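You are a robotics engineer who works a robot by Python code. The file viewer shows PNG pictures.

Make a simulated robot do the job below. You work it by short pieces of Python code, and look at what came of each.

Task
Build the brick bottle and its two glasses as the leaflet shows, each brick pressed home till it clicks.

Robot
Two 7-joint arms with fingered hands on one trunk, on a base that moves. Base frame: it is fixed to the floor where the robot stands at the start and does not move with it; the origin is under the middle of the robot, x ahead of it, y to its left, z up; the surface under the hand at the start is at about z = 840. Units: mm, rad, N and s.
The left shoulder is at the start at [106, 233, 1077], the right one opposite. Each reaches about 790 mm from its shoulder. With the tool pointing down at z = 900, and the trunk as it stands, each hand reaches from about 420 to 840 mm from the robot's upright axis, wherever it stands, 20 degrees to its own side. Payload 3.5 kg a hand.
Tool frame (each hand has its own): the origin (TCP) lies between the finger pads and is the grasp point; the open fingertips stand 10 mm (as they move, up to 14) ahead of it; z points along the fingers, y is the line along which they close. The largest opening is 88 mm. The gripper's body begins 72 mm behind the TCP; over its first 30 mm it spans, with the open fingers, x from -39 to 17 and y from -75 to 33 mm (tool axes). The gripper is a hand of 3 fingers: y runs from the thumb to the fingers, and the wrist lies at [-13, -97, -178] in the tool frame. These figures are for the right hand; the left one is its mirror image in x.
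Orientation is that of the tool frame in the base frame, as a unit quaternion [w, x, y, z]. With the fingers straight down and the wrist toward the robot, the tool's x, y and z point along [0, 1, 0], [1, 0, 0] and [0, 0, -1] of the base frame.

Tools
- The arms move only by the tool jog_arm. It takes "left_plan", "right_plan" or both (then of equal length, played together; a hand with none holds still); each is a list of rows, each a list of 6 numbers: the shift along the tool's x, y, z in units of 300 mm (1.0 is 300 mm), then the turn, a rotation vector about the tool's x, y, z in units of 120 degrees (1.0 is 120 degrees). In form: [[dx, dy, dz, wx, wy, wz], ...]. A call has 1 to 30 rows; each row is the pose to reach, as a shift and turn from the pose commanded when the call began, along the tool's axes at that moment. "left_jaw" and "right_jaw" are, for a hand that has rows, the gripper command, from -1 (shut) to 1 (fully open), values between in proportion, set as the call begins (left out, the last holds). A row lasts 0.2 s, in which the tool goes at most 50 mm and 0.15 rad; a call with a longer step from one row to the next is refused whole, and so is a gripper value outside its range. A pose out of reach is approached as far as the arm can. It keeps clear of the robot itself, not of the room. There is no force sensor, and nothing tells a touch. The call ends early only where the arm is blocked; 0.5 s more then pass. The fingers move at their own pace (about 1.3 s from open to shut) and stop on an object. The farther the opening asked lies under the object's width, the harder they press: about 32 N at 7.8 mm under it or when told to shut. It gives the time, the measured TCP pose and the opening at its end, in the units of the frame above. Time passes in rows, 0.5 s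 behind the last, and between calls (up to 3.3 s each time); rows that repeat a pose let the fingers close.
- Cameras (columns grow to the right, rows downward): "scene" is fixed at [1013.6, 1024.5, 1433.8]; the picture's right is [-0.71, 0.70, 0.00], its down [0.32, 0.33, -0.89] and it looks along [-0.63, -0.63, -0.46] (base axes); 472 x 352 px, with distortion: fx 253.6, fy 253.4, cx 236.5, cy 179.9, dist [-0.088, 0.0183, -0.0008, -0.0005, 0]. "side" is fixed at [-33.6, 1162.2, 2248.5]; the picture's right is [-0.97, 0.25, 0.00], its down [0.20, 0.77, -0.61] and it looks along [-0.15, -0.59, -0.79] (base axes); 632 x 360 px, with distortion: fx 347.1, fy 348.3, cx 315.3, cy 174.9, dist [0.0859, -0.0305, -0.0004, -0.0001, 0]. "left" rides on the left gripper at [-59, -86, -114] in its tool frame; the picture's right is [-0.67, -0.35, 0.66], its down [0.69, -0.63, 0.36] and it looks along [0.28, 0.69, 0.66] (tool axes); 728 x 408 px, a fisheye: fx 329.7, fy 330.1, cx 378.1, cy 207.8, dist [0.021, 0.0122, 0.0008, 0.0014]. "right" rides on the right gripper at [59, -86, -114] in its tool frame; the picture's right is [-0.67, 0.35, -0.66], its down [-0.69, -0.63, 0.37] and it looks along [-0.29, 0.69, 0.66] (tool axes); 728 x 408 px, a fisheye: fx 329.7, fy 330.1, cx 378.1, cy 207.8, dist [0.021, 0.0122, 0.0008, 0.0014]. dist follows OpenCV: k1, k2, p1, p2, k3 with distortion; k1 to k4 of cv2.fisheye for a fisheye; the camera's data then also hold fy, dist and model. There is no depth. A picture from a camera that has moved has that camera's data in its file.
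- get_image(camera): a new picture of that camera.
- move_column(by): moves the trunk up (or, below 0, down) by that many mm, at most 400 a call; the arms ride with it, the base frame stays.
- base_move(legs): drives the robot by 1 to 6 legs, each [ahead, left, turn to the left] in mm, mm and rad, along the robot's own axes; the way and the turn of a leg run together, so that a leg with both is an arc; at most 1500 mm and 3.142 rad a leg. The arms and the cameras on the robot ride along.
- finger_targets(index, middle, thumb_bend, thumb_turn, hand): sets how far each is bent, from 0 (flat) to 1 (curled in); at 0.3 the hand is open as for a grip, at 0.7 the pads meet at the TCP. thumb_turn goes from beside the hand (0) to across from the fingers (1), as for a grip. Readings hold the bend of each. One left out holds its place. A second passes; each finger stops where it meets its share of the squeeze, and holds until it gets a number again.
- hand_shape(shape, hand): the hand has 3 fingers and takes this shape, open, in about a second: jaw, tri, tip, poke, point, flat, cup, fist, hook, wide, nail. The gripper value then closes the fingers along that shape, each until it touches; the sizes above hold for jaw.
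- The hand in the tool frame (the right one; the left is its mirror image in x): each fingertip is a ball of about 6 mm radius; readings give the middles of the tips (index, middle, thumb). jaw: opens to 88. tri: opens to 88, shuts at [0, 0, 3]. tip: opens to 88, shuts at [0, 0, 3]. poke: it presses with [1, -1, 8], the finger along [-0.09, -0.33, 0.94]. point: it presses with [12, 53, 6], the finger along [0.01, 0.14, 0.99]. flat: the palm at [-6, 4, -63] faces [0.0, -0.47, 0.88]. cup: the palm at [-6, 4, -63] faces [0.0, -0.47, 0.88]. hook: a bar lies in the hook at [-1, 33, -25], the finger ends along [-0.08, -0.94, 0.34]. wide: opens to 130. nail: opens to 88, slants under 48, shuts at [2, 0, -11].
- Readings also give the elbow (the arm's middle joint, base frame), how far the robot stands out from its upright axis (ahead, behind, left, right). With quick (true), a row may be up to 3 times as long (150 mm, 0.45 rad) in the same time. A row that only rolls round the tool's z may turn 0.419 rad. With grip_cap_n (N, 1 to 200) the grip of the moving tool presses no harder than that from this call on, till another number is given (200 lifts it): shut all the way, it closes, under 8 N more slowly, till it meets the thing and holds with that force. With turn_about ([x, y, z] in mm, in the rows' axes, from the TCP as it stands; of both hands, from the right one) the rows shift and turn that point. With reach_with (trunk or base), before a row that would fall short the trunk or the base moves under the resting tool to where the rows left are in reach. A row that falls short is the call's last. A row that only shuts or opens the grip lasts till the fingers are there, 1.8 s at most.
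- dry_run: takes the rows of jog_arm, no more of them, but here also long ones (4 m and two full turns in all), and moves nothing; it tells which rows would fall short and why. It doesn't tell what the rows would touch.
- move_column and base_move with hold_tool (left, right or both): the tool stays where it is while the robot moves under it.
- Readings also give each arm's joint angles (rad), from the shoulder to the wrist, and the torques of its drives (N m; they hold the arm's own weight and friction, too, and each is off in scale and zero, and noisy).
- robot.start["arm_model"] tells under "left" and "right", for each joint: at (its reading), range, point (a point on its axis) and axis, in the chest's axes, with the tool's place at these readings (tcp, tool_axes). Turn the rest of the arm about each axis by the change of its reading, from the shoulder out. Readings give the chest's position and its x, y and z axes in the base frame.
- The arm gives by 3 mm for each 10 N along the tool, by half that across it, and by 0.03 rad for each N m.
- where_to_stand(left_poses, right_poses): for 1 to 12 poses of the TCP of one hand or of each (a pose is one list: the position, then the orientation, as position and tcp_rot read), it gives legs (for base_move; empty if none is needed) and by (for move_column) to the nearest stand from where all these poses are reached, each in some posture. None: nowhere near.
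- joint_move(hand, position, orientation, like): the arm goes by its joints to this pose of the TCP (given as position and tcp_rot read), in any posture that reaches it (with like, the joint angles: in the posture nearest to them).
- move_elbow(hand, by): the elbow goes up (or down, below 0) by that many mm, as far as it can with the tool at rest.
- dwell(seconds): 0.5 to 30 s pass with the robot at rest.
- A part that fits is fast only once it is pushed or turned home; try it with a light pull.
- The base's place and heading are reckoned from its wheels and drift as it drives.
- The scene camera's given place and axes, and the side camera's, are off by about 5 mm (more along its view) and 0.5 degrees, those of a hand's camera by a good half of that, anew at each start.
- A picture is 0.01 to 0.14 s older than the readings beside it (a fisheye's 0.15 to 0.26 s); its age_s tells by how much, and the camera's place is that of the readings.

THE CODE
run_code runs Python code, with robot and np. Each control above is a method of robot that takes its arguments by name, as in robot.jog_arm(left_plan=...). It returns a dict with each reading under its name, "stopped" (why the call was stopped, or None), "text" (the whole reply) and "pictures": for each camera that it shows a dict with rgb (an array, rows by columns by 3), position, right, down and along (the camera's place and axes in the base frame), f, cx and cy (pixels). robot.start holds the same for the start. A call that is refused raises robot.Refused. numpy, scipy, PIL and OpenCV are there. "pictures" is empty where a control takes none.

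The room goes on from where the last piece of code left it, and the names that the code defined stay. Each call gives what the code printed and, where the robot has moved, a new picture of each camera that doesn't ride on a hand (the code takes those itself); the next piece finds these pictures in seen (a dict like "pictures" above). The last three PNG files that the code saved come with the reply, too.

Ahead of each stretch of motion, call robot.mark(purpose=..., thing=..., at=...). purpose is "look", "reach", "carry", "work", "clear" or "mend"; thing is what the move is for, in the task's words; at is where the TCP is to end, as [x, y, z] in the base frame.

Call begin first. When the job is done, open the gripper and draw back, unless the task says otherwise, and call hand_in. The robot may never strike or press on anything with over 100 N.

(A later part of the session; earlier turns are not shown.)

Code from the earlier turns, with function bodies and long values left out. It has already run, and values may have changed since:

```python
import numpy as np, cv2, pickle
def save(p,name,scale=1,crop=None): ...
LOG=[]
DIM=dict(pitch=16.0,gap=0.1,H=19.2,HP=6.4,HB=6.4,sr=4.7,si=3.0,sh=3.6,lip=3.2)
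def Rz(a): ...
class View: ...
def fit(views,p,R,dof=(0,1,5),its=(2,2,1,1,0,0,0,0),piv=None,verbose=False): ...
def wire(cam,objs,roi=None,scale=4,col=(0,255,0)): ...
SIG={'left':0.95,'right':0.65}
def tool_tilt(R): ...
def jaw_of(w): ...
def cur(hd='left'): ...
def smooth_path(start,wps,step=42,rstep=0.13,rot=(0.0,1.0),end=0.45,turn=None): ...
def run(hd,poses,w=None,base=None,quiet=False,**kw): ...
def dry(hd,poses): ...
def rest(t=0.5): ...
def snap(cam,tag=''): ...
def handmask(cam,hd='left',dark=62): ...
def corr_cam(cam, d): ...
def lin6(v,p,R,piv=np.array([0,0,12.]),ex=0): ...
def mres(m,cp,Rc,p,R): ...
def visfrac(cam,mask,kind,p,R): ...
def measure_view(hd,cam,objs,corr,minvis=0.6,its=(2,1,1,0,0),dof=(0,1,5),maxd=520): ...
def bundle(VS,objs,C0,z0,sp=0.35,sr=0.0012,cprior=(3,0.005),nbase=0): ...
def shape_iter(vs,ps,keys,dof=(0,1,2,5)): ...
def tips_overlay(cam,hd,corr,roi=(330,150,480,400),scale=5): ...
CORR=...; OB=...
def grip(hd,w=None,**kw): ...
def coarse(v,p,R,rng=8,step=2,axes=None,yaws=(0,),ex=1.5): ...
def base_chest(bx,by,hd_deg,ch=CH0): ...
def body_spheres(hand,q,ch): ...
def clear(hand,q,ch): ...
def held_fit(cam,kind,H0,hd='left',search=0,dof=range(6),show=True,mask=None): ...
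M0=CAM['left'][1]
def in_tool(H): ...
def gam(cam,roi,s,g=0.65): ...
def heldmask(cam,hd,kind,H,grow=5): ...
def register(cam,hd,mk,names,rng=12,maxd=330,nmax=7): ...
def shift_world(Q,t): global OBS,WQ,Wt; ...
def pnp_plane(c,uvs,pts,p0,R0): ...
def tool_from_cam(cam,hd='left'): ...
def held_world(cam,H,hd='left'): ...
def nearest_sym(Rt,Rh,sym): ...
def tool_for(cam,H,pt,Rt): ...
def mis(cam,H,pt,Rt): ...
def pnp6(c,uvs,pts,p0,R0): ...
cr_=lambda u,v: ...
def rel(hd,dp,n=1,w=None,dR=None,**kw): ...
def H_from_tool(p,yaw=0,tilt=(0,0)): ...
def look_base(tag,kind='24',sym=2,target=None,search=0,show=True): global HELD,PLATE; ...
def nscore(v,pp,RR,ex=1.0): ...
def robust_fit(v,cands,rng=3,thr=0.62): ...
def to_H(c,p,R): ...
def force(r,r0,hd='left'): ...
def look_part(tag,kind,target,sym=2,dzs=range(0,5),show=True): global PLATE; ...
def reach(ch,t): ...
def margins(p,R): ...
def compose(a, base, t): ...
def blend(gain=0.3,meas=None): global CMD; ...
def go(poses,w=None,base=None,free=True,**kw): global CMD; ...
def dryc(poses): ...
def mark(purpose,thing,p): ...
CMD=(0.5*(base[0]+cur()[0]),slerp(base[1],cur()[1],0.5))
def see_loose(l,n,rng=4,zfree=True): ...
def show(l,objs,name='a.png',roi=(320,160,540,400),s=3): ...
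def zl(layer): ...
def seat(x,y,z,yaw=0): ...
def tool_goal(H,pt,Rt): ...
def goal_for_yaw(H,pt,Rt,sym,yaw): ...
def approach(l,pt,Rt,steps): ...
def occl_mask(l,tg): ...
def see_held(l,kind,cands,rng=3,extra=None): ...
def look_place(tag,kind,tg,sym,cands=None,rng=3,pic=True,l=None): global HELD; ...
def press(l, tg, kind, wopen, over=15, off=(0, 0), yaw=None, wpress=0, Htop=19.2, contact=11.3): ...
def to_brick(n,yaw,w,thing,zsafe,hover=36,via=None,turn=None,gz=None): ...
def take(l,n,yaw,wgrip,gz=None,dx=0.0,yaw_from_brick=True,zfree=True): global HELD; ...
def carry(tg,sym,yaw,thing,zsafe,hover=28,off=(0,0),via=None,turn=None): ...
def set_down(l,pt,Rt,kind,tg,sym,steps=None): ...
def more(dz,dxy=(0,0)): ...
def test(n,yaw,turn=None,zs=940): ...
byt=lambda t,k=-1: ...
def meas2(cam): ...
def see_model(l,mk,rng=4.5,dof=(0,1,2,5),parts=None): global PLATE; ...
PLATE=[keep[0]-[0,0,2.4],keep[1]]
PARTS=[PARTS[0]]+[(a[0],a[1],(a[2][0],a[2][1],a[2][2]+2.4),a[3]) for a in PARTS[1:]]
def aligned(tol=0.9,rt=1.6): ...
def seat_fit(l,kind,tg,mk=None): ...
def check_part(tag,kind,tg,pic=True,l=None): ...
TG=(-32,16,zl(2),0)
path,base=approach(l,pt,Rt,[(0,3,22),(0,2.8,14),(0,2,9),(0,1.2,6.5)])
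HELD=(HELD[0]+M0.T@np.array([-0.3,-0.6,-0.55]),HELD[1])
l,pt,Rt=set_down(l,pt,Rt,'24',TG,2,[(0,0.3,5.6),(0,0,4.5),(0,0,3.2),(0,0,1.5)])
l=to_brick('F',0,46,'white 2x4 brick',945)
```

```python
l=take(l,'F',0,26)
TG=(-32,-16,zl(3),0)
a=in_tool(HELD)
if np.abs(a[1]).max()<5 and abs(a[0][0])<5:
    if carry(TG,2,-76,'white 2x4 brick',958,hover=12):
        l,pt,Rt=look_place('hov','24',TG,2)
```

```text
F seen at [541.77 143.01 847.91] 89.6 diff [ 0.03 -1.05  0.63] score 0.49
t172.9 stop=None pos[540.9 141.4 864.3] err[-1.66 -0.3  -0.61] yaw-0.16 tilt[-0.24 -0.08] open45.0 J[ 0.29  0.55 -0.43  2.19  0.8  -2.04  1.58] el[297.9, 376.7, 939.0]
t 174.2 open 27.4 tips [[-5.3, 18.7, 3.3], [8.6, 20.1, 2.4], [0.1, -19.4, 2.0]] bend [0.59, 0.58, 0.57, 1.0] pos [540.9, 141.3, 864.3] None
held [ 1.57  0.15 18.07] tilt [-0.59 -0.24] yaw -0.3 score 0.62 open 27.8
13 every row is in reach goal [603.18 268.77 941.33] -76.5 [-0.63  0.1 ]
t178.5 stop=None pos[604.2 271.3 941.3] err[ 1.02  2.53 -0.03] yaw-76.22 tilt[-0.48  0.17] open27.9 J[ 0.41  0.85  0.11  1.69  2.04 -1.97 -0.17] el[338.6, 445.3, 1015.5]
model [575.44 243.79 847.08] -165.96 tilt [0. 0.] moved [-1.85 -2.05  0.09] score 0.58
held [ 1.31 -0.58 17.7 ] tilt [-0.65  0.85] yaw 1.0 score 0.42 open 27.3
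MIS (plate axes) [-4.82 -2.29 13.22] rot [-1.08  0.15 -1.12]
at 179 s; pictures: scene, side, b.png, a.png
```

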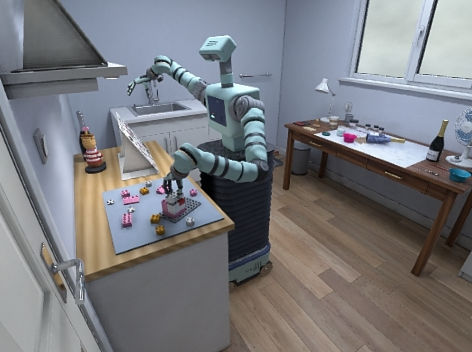

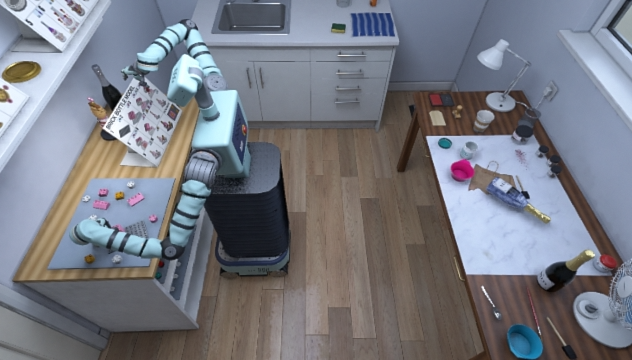

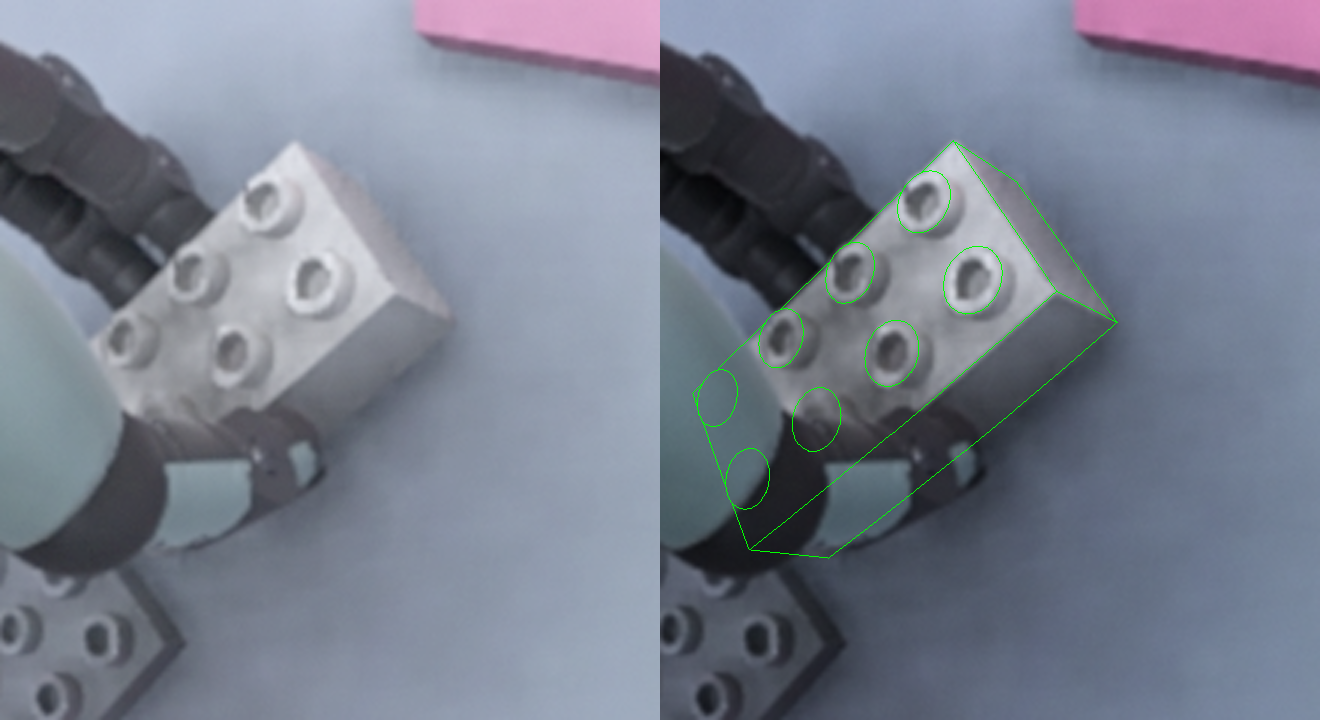

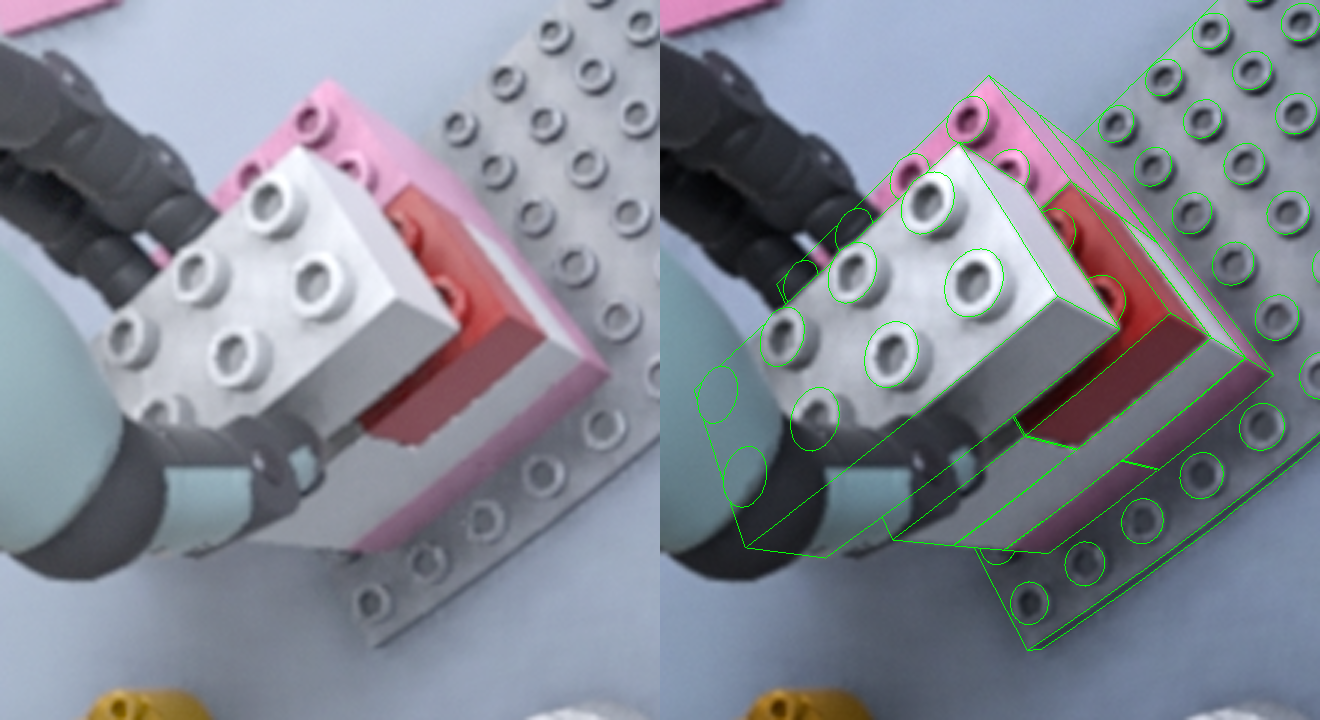

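```python
l,pt,Rt=set_down(l,pt,Rt,'24',TG,2,[(-1,-0.5,10),(0,0,7.5),(0,0,5.5),(0,0,3.7),(0,0,1.5)])
if aligned():
    mark('work','white 2x4 brick',CMD[0]);press(l,TG,'24',42,over=18.5,wpress=0);l=check_part('pressed','24',TG)
```

```text
t180.5 stop=None pos[599.7 264.7 931.5] err[-1.92 -1.78  0.96] yaw-75.29 tilt[-0.54 -1.22] open28.5 J[ 0.37  0.82  0.12  1.72  2.01 -1.94 -0.18] el[329.6, 440.5, 1002.6]
F [0.04 0.23 3.15]
model [574.49 243.34 847.41] -166.08 tilt [0. 0.] moved [-0.94 -0.45  0.33] score 0.58
held [ 1.58 -1.18 17.07] tilt [-1.24  1.68] yaw 0.2 score 0.42 open 27.7
MIS (plate axes) [2.43 0.09 4.04] rot [-0.57  0.35  0.63]
at 181 s; pictures: scene, side, a.png
```

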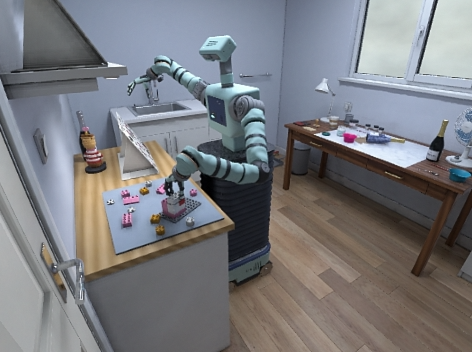

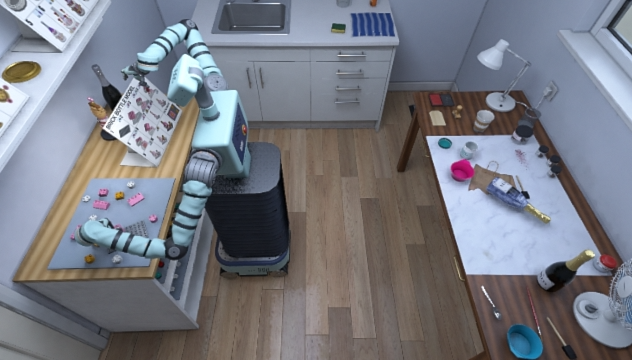

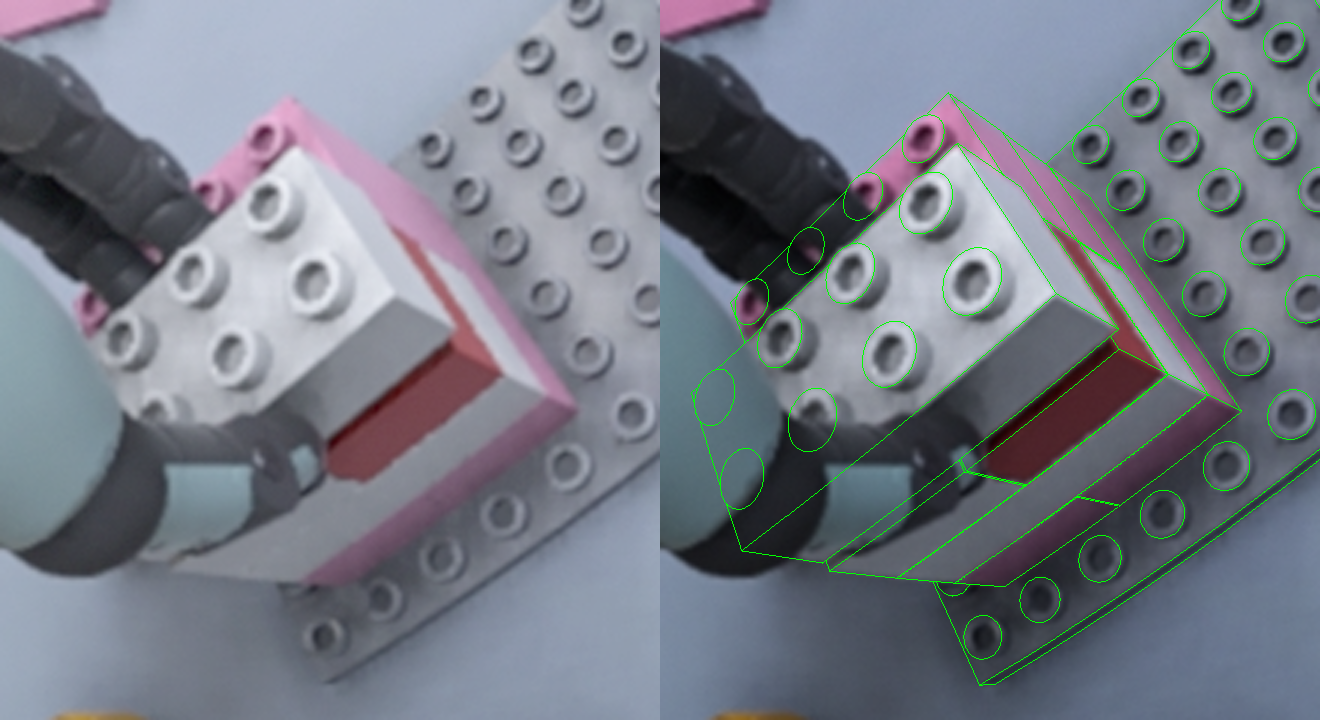

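```python
l,pt,Rt=set_down(l,pt,Rt,'24',TG,2,[(1.2,0,6.5),(0,0,6),(0,0,4.3),(0,0,2.8)])
if aligned():
    mark('work','white 2x4 brick',CMD[0]);press(l,TG,'24',42,over=18.5,wpress=0);l=check_part('pressed','24',TG)
```

```text
t182.2 stop=None pos[602.  266.9 931.4] err[ 1.3   1.29 -0.19] yaw-76.09 tilt[-0.57 -1.92] open27.5 J[ 0.38  0.82  0.12  1.69  2.02 -1.94 -0.21] el[331.6, 440.7, 1000.5]
F [0.15 0.69 0.99]
model [576.17 244.93 847.02] -165.74 tilt [0. 0.] moved [ 1.68  1.59 -0.38] score 0.56
held [ 1.4  -1.43 16.76] tilt [-1.72  1.73] yaw -0.3 score 0.42 open 28.8
MIS (plate axes) [-0.24  0.13  3.29] rot [0.02 0.71 0.13]
t183.9 stop=None pos[600.8 266.9 949.3] err[-1.18 -0.27 -2.47] yaw-76.11 tilt[-0.16  0.33] open40.0 J[ 0.4   0.87  0.1   1.73  2.04 -1.95 -0.14] el[336.7, 450.4, 1016.1]
t187.6 stop=None pos[596.6 264.4 939. ] err[-5.38 -2.77 12.73] yaw-75.99 tilt[1.26 0.04] open0.0 J[ 0.38  0.82  0.12  1.73  2.   -1.95 -0.18] el[331.8, 440.4, 1005.8]
F [-5.02  2.1  33.62] tips [[-4.5, -3.7, 0.5], [9.4, 1.0, -0.3], [2.9, 1.8, 0.1]]
model [572.3  242.79 845.81] -165.82 tilt [0. 0.] moved [-3.87 -2.13 -1.22] score 0.57
SEAT z 0.21 with tilt 0.1 [-0.14 -0.11] scores [0.85, 0.69, 0.77, 0.98, 1.05, 1.04]
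at 188 s; pictures: scene, side, a.png
```

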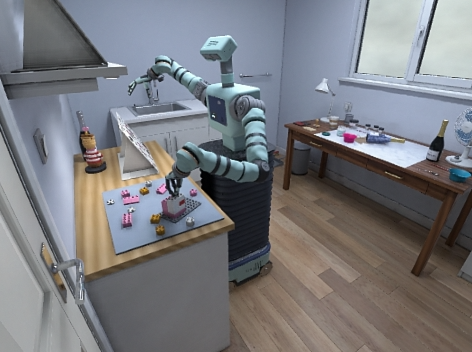

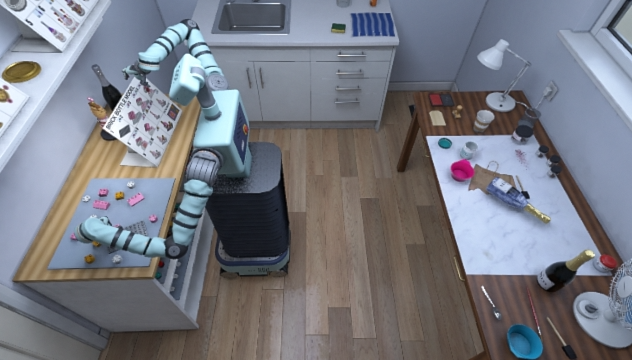

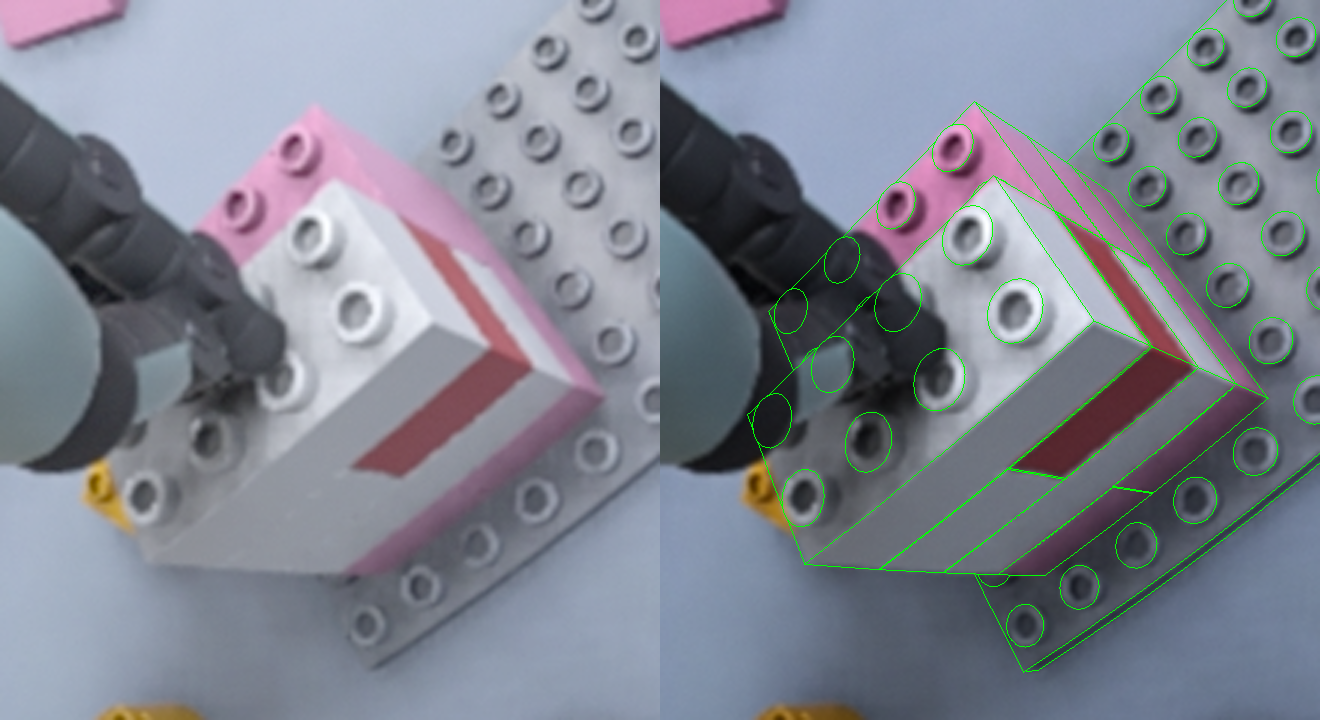

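```python
PARTS.append(('white0','24',(-32,-16,zl(3)),0.0))
l=to_brick('D',65.2,78,'pink 2x4 brick',962)
if l is not None:
    p,R=see_loose(l,'D');c=corr_cam(l,CORR['left']);save(l,'b.png',2);save(wire(c,[(OB['D'][0],p,R)]),'a.png')
```

```text
21 every row is in reach
t193.7 stop=None pos[770.3 176.8 900.7] err[ 0.46 -1.17  0.42] yaw65.04 tilt[-0.16 -0.2 ] open78.6 J[ 1.08  0.29 -0.2   0.82  0.56 -2.15  2.25] el[457.4, 217.6, 1063.7]
D seen at [769.29 177.44 847.37] 65.4 diff [-0.55 -0.53  0.09] score 0.44
at 194 s; pictures: scene, side, b.png, a.png
```

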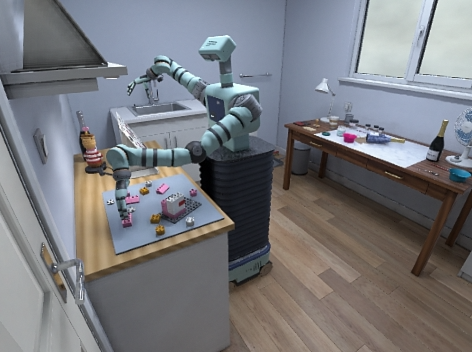

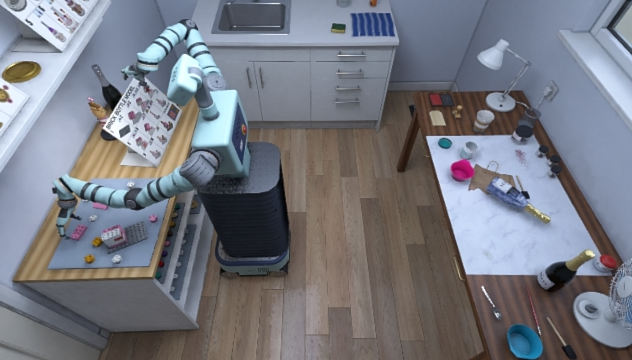

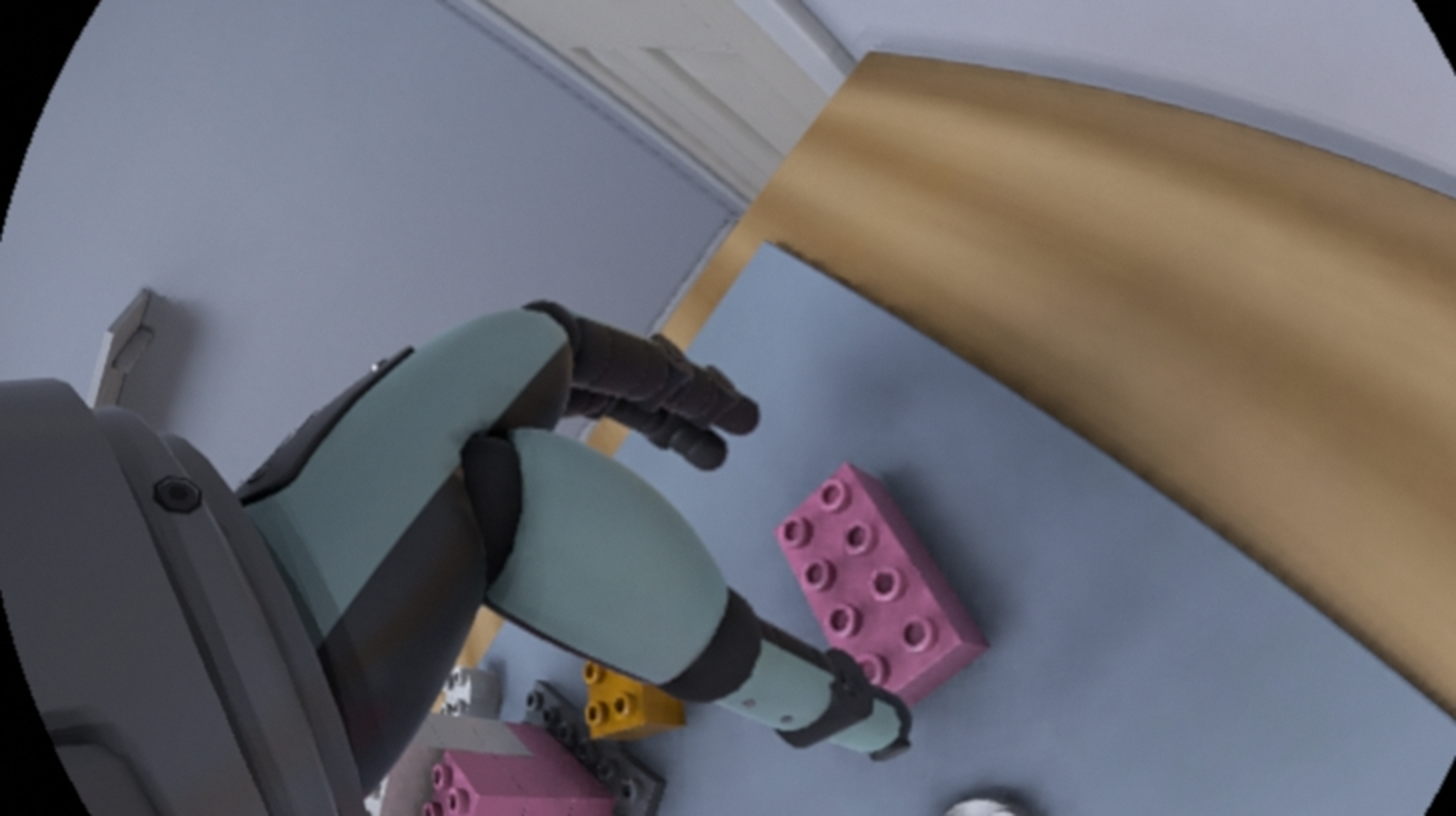

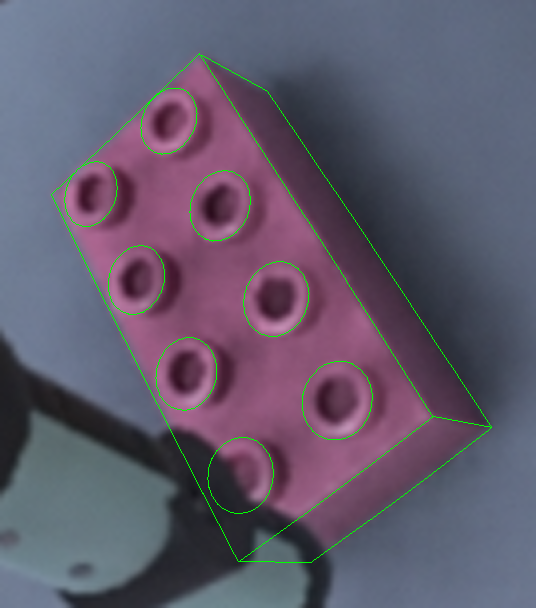

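```python
PLATE=[np.array([575.5,244.0,847.0]),PLATE[1]]
l=take(l,'D',65.2,57)
TG=(-32,16,zl(3),0)
a=in_tool(HELD)
if np.abs(a[1]).max()<5 and abs(a[0][0])<5:
    if carry(TG,2,14,'pink 2x4 brick',965,hover=29,off=(0,3)):
        l,pt,Rt=look_place('hov','24',TG,2)
```

```text
D seen at [769.29 177.44 847.37] 65.4 diff [-0.55 -0.53  0.09] score 0.44
t195.2 stop=None pos[768.8 177.8 863.6] err[-2.    0.17 -0.77] yaw65.04 tilt[-0.16 -0.2 ] open78.6 J[ 1.07  0.28 -0.26  0.73  0.52 -2.    2.23] el[451.6, 210.8, 1053.5]
t 196.5 open 58.7 tips [[-5.3, 34.7, 2.7], [10.1, 34.9, 2.8], [-1.0, -37.1, 2.9]] bend [0.44, 0.44, 0.44, 0.99] pos [769.0, 177.8, 864.0] None
held [ 0.27 -0.8  17.76] tilt [-0.97  0.56] yaw 89.4 score 0.54 open 59.1
10 every row is in reach goal [611.78 233.59 958.02] 13.6 [ 0.77 -0.81]
t199.5 stop=None pos[611.3 233.2 958.1] err[-0.48 -0.39  0.08] yaw13.49 tilt[ 0.92 -0.87] open59.2 J[ 0.42  0.49  0.01  2.14  1.08 -2.4   1.58] el[335.3, 357.8, 949.9]
model [578.91 247.19 847.06] -167.22 tilt [0. 0.] moved [3.41 3.19 0.06] score 0.66
held [ 0.11 -0.56 18.24] tilt [-0.46  0.38] yaw 89.9 score 0.63 open 59.2
MIS (plate axes) [ 3.15  2.62 28.71] rot [0.59 0.28 1.02]
at 200 s; pictures: scene, side, b.png, a.png
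```

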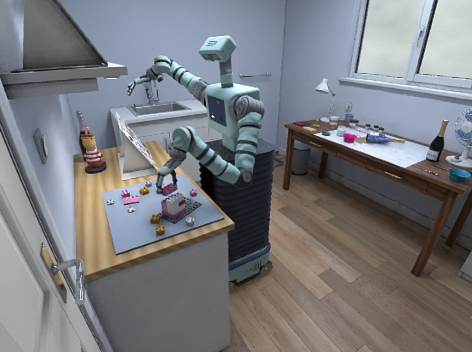

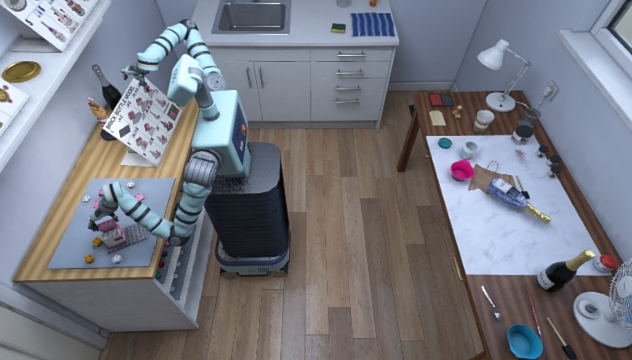

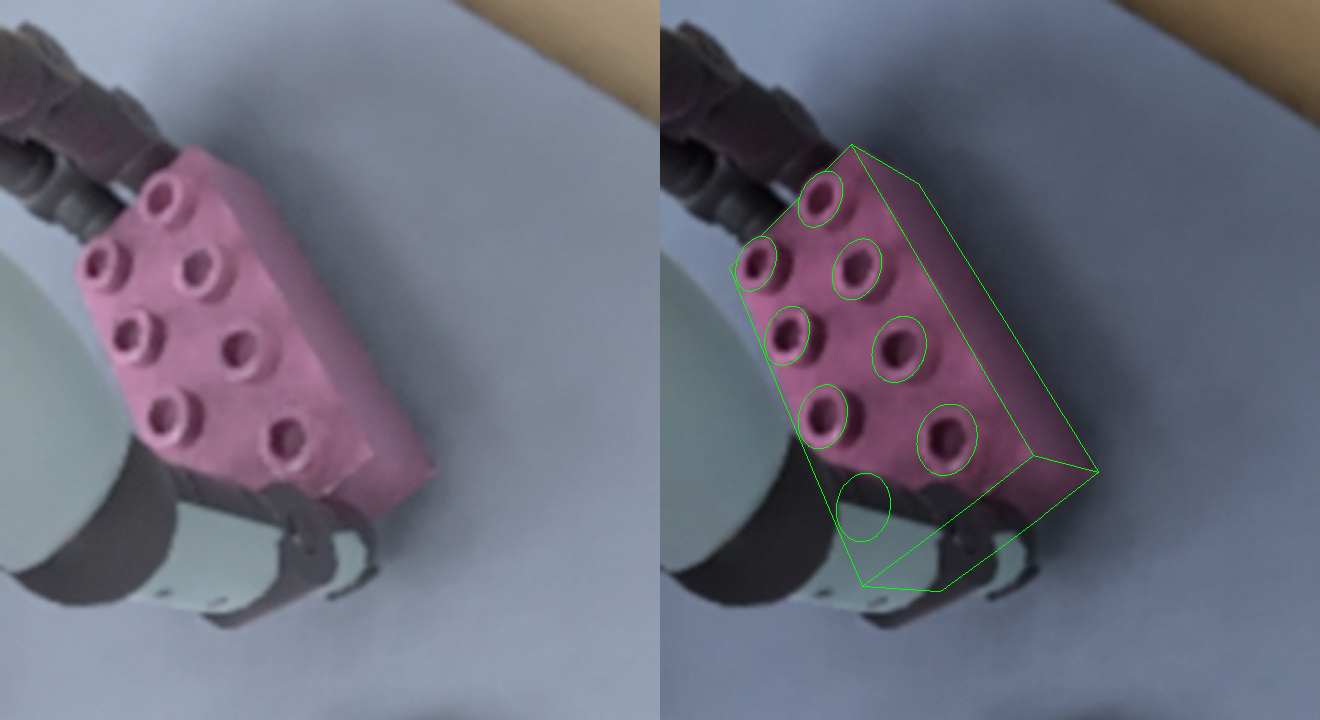

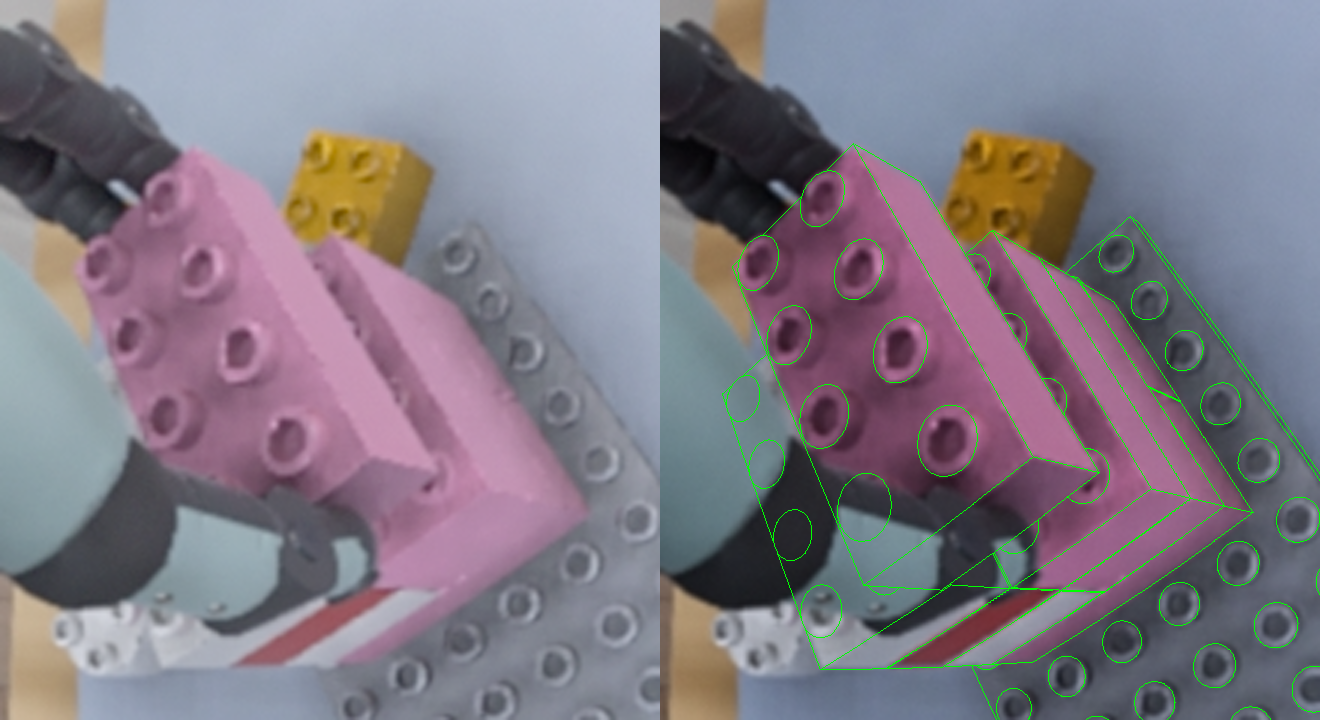

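```python
path,base=approach(l,pt,Rt,[(0.6,3,22),(0.3,2.8,14),(0.3,2,9),(0.3,1.2,6.8)]);go(path,base=base);rest()
l,pt,Rt=look_place('near','24',TG,2)
```

```text
t201.3 stop=None pos[613.3 235.4 936.9] err[-0.74 -2.16  0.55] yaw12.66 tilt[ 0.47 -0.52] open59.1 J[ 0.38  0.53 -0.03  2.1   1.01 -2.27  1.52] el[327.0, 372.5, 949.0]
model [579.5  246.56 847.15] -167.17 tilt [0. 0.] moved [ 0.59 -0.63  0.09] score 0.7
held [ 0.34 -0.19 18.77] tilt [-0.98  0.24] yaw 89.4 score 0.68 open 59.1
MIS (plate axes) [0.34 1.11 6.97] rot [-0.31  0.16  0.5 ]
at 202 s; pictures: scene, side, a.png
```

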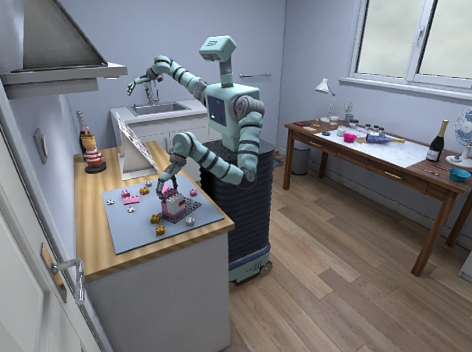

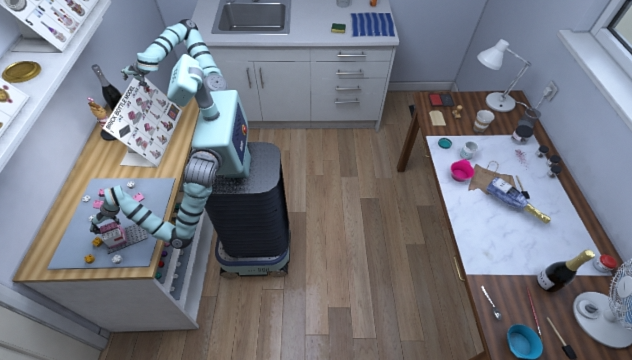

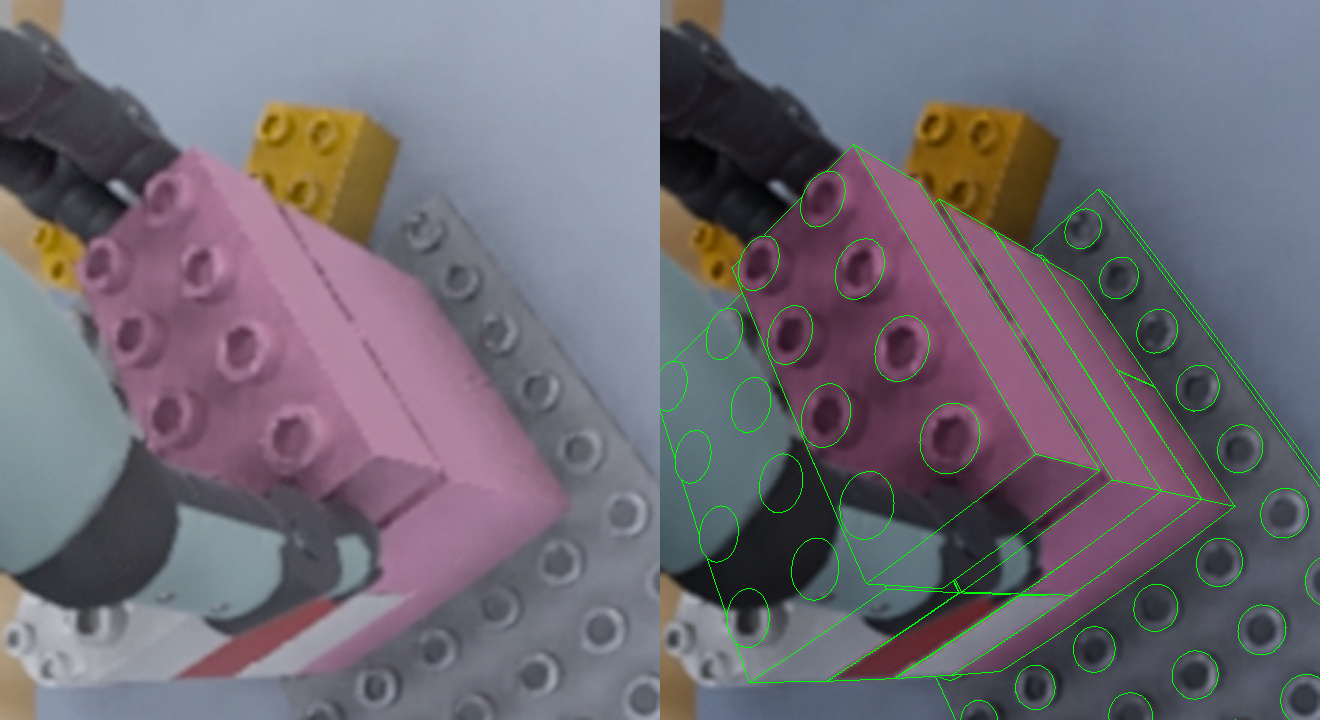

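```python
l,pt,Rt=set_down(l,pt,Rt,'24',TG,2,[(0,0.5,5.8),(0,0.2,4.6),(0,0.1,3.2),(0,0.1,1.8)])
if aligned():
    mark('work','pink 2x4 brick',CMD[0]);press(l,TG,'24',74,over=18,wpress=20);l=check_part('pressed','24',TG)
```

```text
t203.1 stop=None pos[613.1 237.2 931.9] err[-1.28 -0.77 -0.07] yaw12.02 tilt[ 0.3  -0.54] open58.5 J[ 0.37  0.55 -0.03  2.09  1.   -2.22  1.5 ] el[319.9, 372.9, 951.7]
F [-0.92  0.13  1.1 ]
model [578.52 245.77 847.11] -167.24 tilt [0. 0.] moved [-0.97 -0.79 -0.04] score 0.68
held [ 0.29 -0.73 18.17] tilt [-1.46  0.44] yaw 89.5 score 0.69 open 58.0
MIS (plate axes) [-0.89 -0.85  2.53] rot [-0.84 -0.18 -0.14]
t204.8 stop=None pos[613.1 235.4 953.3] err[-1.26 -0.53  1.44] yaw12.02 tilt[ 0.03 -0.32] open72.5 J[ 0.42  0.52 -0.    2.12  1.08 -2.37  1.55] el[333.4, 362.6, 954.5]
t208.1 stop=None pos[611.9 234.6 941.4] err[-2.46 -1.33 14.54] yaw11.93 tilt[0.64 0.07] open21.4 J[ 0.39  0.53 -0.03  2.09  1.01 -2.26  1.51] el[327.8, 371.9, 953.5]
F [ 1.52  2.67 30.42] tips [[-5.4, 14.9, 3.9], [8.7, 15.4, 2.9], [1.2, -14.2, 2.1]]
model [578.28 245.96 846.6 ] -167.45 tilt [0. 0.] moved [-0.24  0.19 -0.51] score 0.64
SEAT z 0.06 with tilt -0.11 [ 0.24 -0.27] scores [0.82, 0.75, 0.82, 0.87, 0.9, 1.02]
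at 208 s; pictures: scene, side, a.png
```

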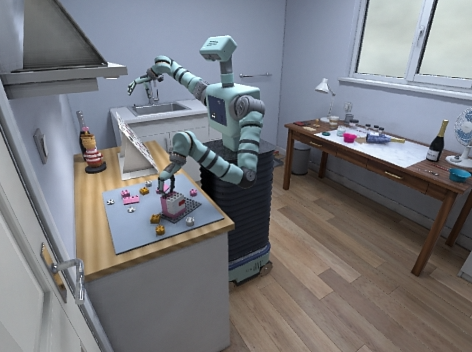

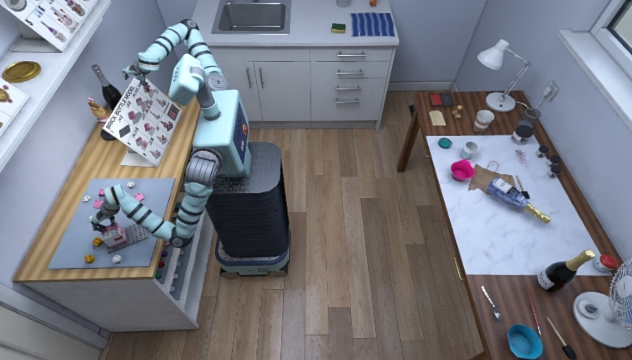

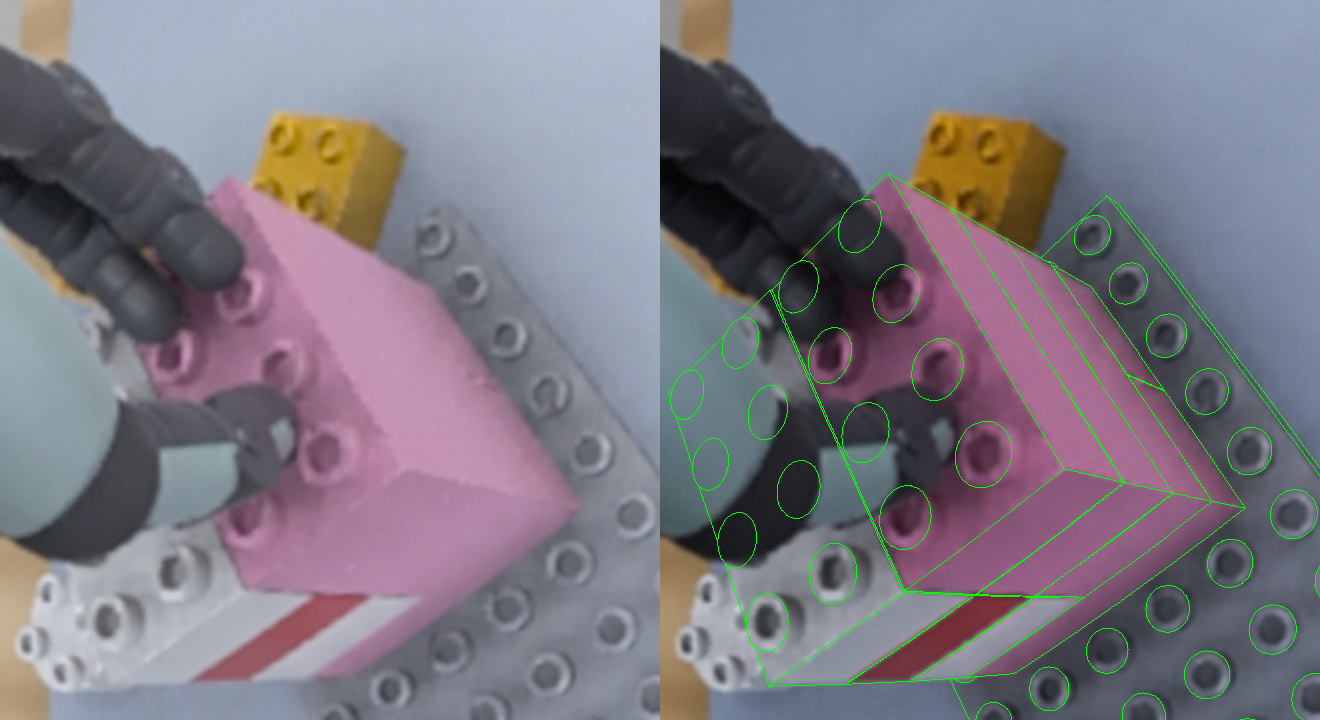

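```python
PARTS.append(('pink0','24',(-32,16,zl(3)),0.0))
l=to_brick('I',-26.4,78,'pink slope brick',960,gz=15)
if l is not None:
    p,R=see_loose(l,'I');c=corr_cam(l,CORR['left']);save(l,'b.png',2);save(wire(c,[(OB['I'][0],p,R)]),'a.png')
```

```text
8 every row is in reach
t211.7 stop=None pos[698.6  50.8 897.5] err[ 1.55  0.16 -0.78] yaw-26.40 tilt[-0.22  0.13] open78.9 J[ 0.77  0.42 -0.35  1.5   0.93 -1.6   0.78] el[411.3, 285.9, 992.5]
I seen at [695.66  48.26 849.39] -26.0 diff [-1.4  -2.38  2.1 ] score 0.44
at 212 s; pictures: scene, side, b.png, a.png
```

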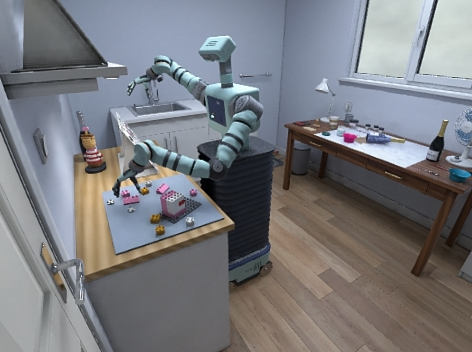

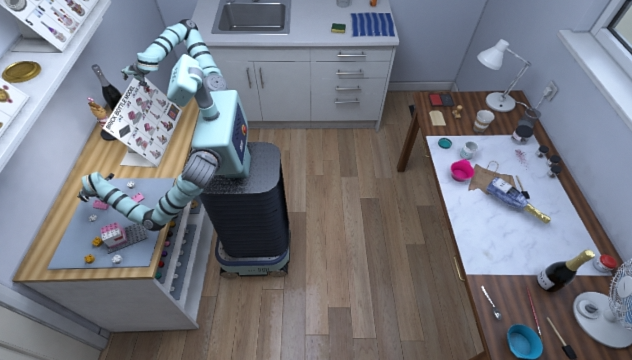

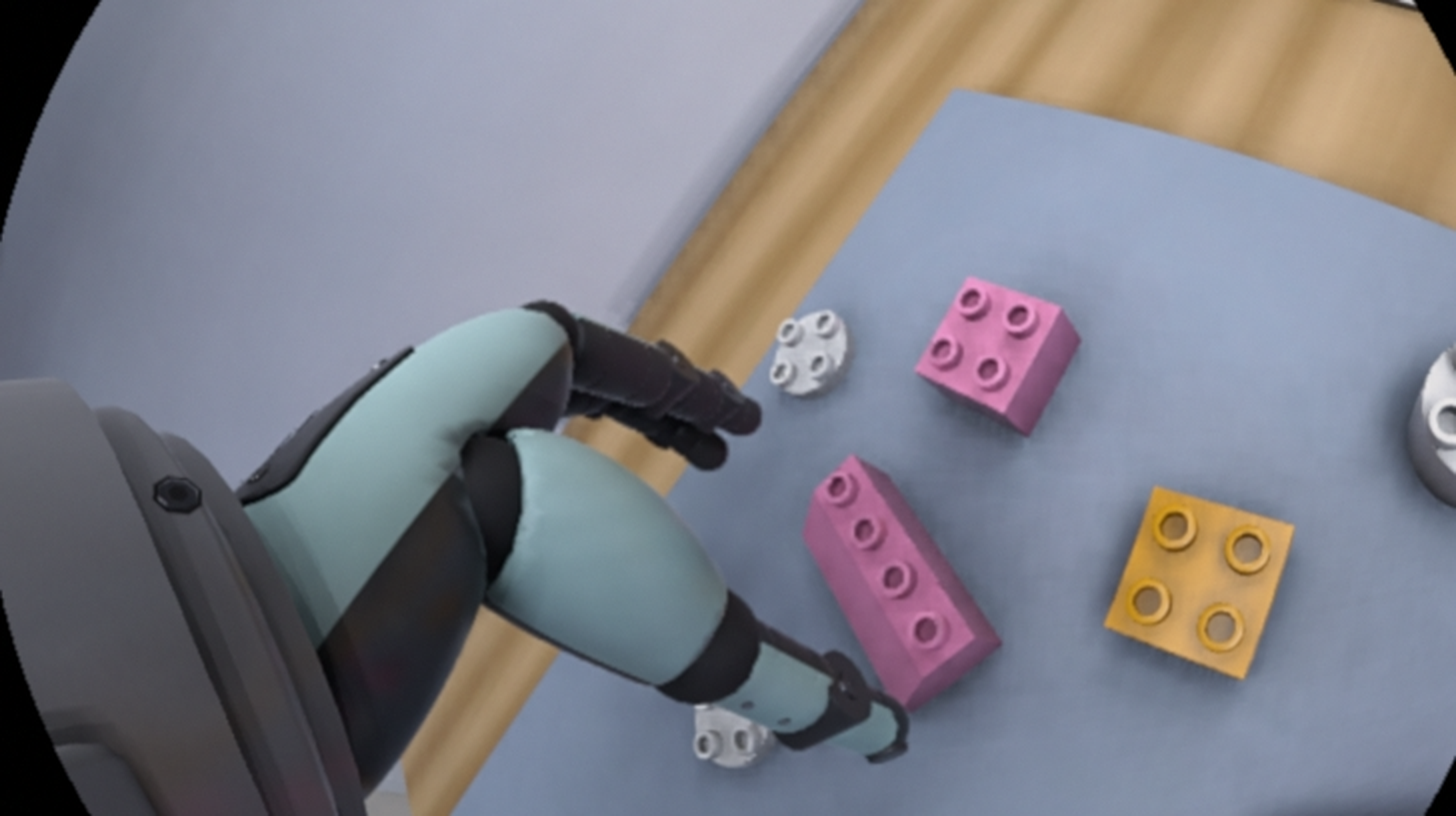

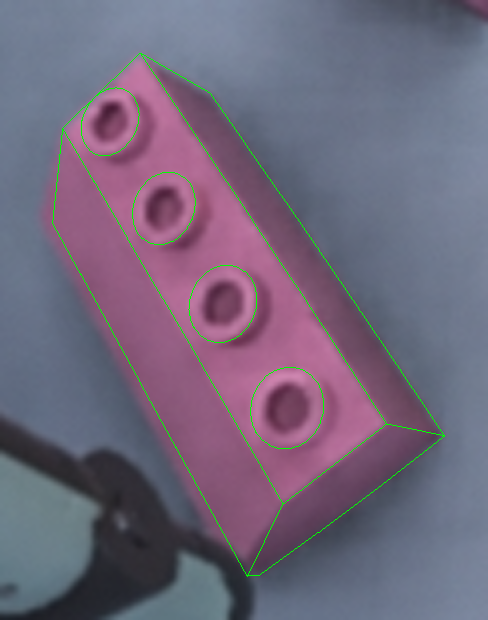

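```python
src=open('lib3.py').read()
i=src.index('def body_faces');j=src.index('_t=np.linspace(0,2*np.pi,25)')
code=src[i:j].replace("(b,DIM['lip']),(0,H)","(b,DIM['lip']),(DIM['fl'],H)")
DIM['fl']=0.0
exec(code);open('lib19.py','w').write("DIM['fl']=0.0\n"+code)
lF=[p for cam,p in LOG if p.get('tag')=='overF'][-1]
res={}
for nm,ll in (('I',l),('H',lF)):
    c=corr_cam(ll,CORR['left']);v=View(c,OB[nm][0],handmask(ll),SIG['left'])
    p,R=coarse(v,*OB[nm][1:],4,2);p,R,inf=fit([v],p,R,(0,1,5),(1,1,0,0))
    for lip in (3.2,4.5,5.5,6.5,7.5):
        row=[]
        for fl in (-1,-0.3,0.3):
            DIM['lip']=lip;DIM['fl']=fl
            p1,R1,inf=fit([v],p,R,(0,1,2,5),(0,0,0,0));row.append((round(float(nscore(v,p1,R1,0)),3),round(p1[2],1)))
        print(nm,lip,row)
save(np.hstack([gam(l,(385,215,515,365),5,0.65),gam(lF,(485,100,630,250),5,0.8)]),'a.png')
```

```text
I 3.2 [(0.462, np.float64(849.4)), (0.441, np.float64(849.4)), (0.436, np.float64(849.3))]
I 4.5 [(0.445, np.float64(849.5)), (0.424, np.float64(849.6)), (0.424, np.float64(849.4))]
I 5.5 [(0.431, np.float64(849.5)), (0.41, np.float64(849.5)), (0.407, np.float64(849.3))]
I 6.5 [(0.424, np.float64(849.4)), (0.403, np.float64(849.4)), (0.401, np.float64(849.2))]
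I 7.5 [(0.431, np.float64(849.3)), (0.41, np.float64(849.2)), (0.409, np.float64(849.1))]
H 3.2 [(0.487, np.float64(846.6)), (0.477, np.float64(846.6)), (0.472, np.float64(846.6))]
H 4.5 [(0.392, np.float64(846.6)), (0.381, np.float64(846.9)), (0.371, np.float64(846.6))]
H 5.5 [(0.332, np.float64(847.4)), (0.321, np.float64(847.2)), (0.313, np.float64(847.4))]
H 6.5 [(0.294, np.float64(847.7)), (0.282, np.float64(847.6)), (0.278, np.float64(847.4))]
H 7.5 [(0.292, np.float64(847.7)), (0.281, np.float64(847.8)), (0.276, np.float64(847.8))]
at 212 s; pictures: a.png
```

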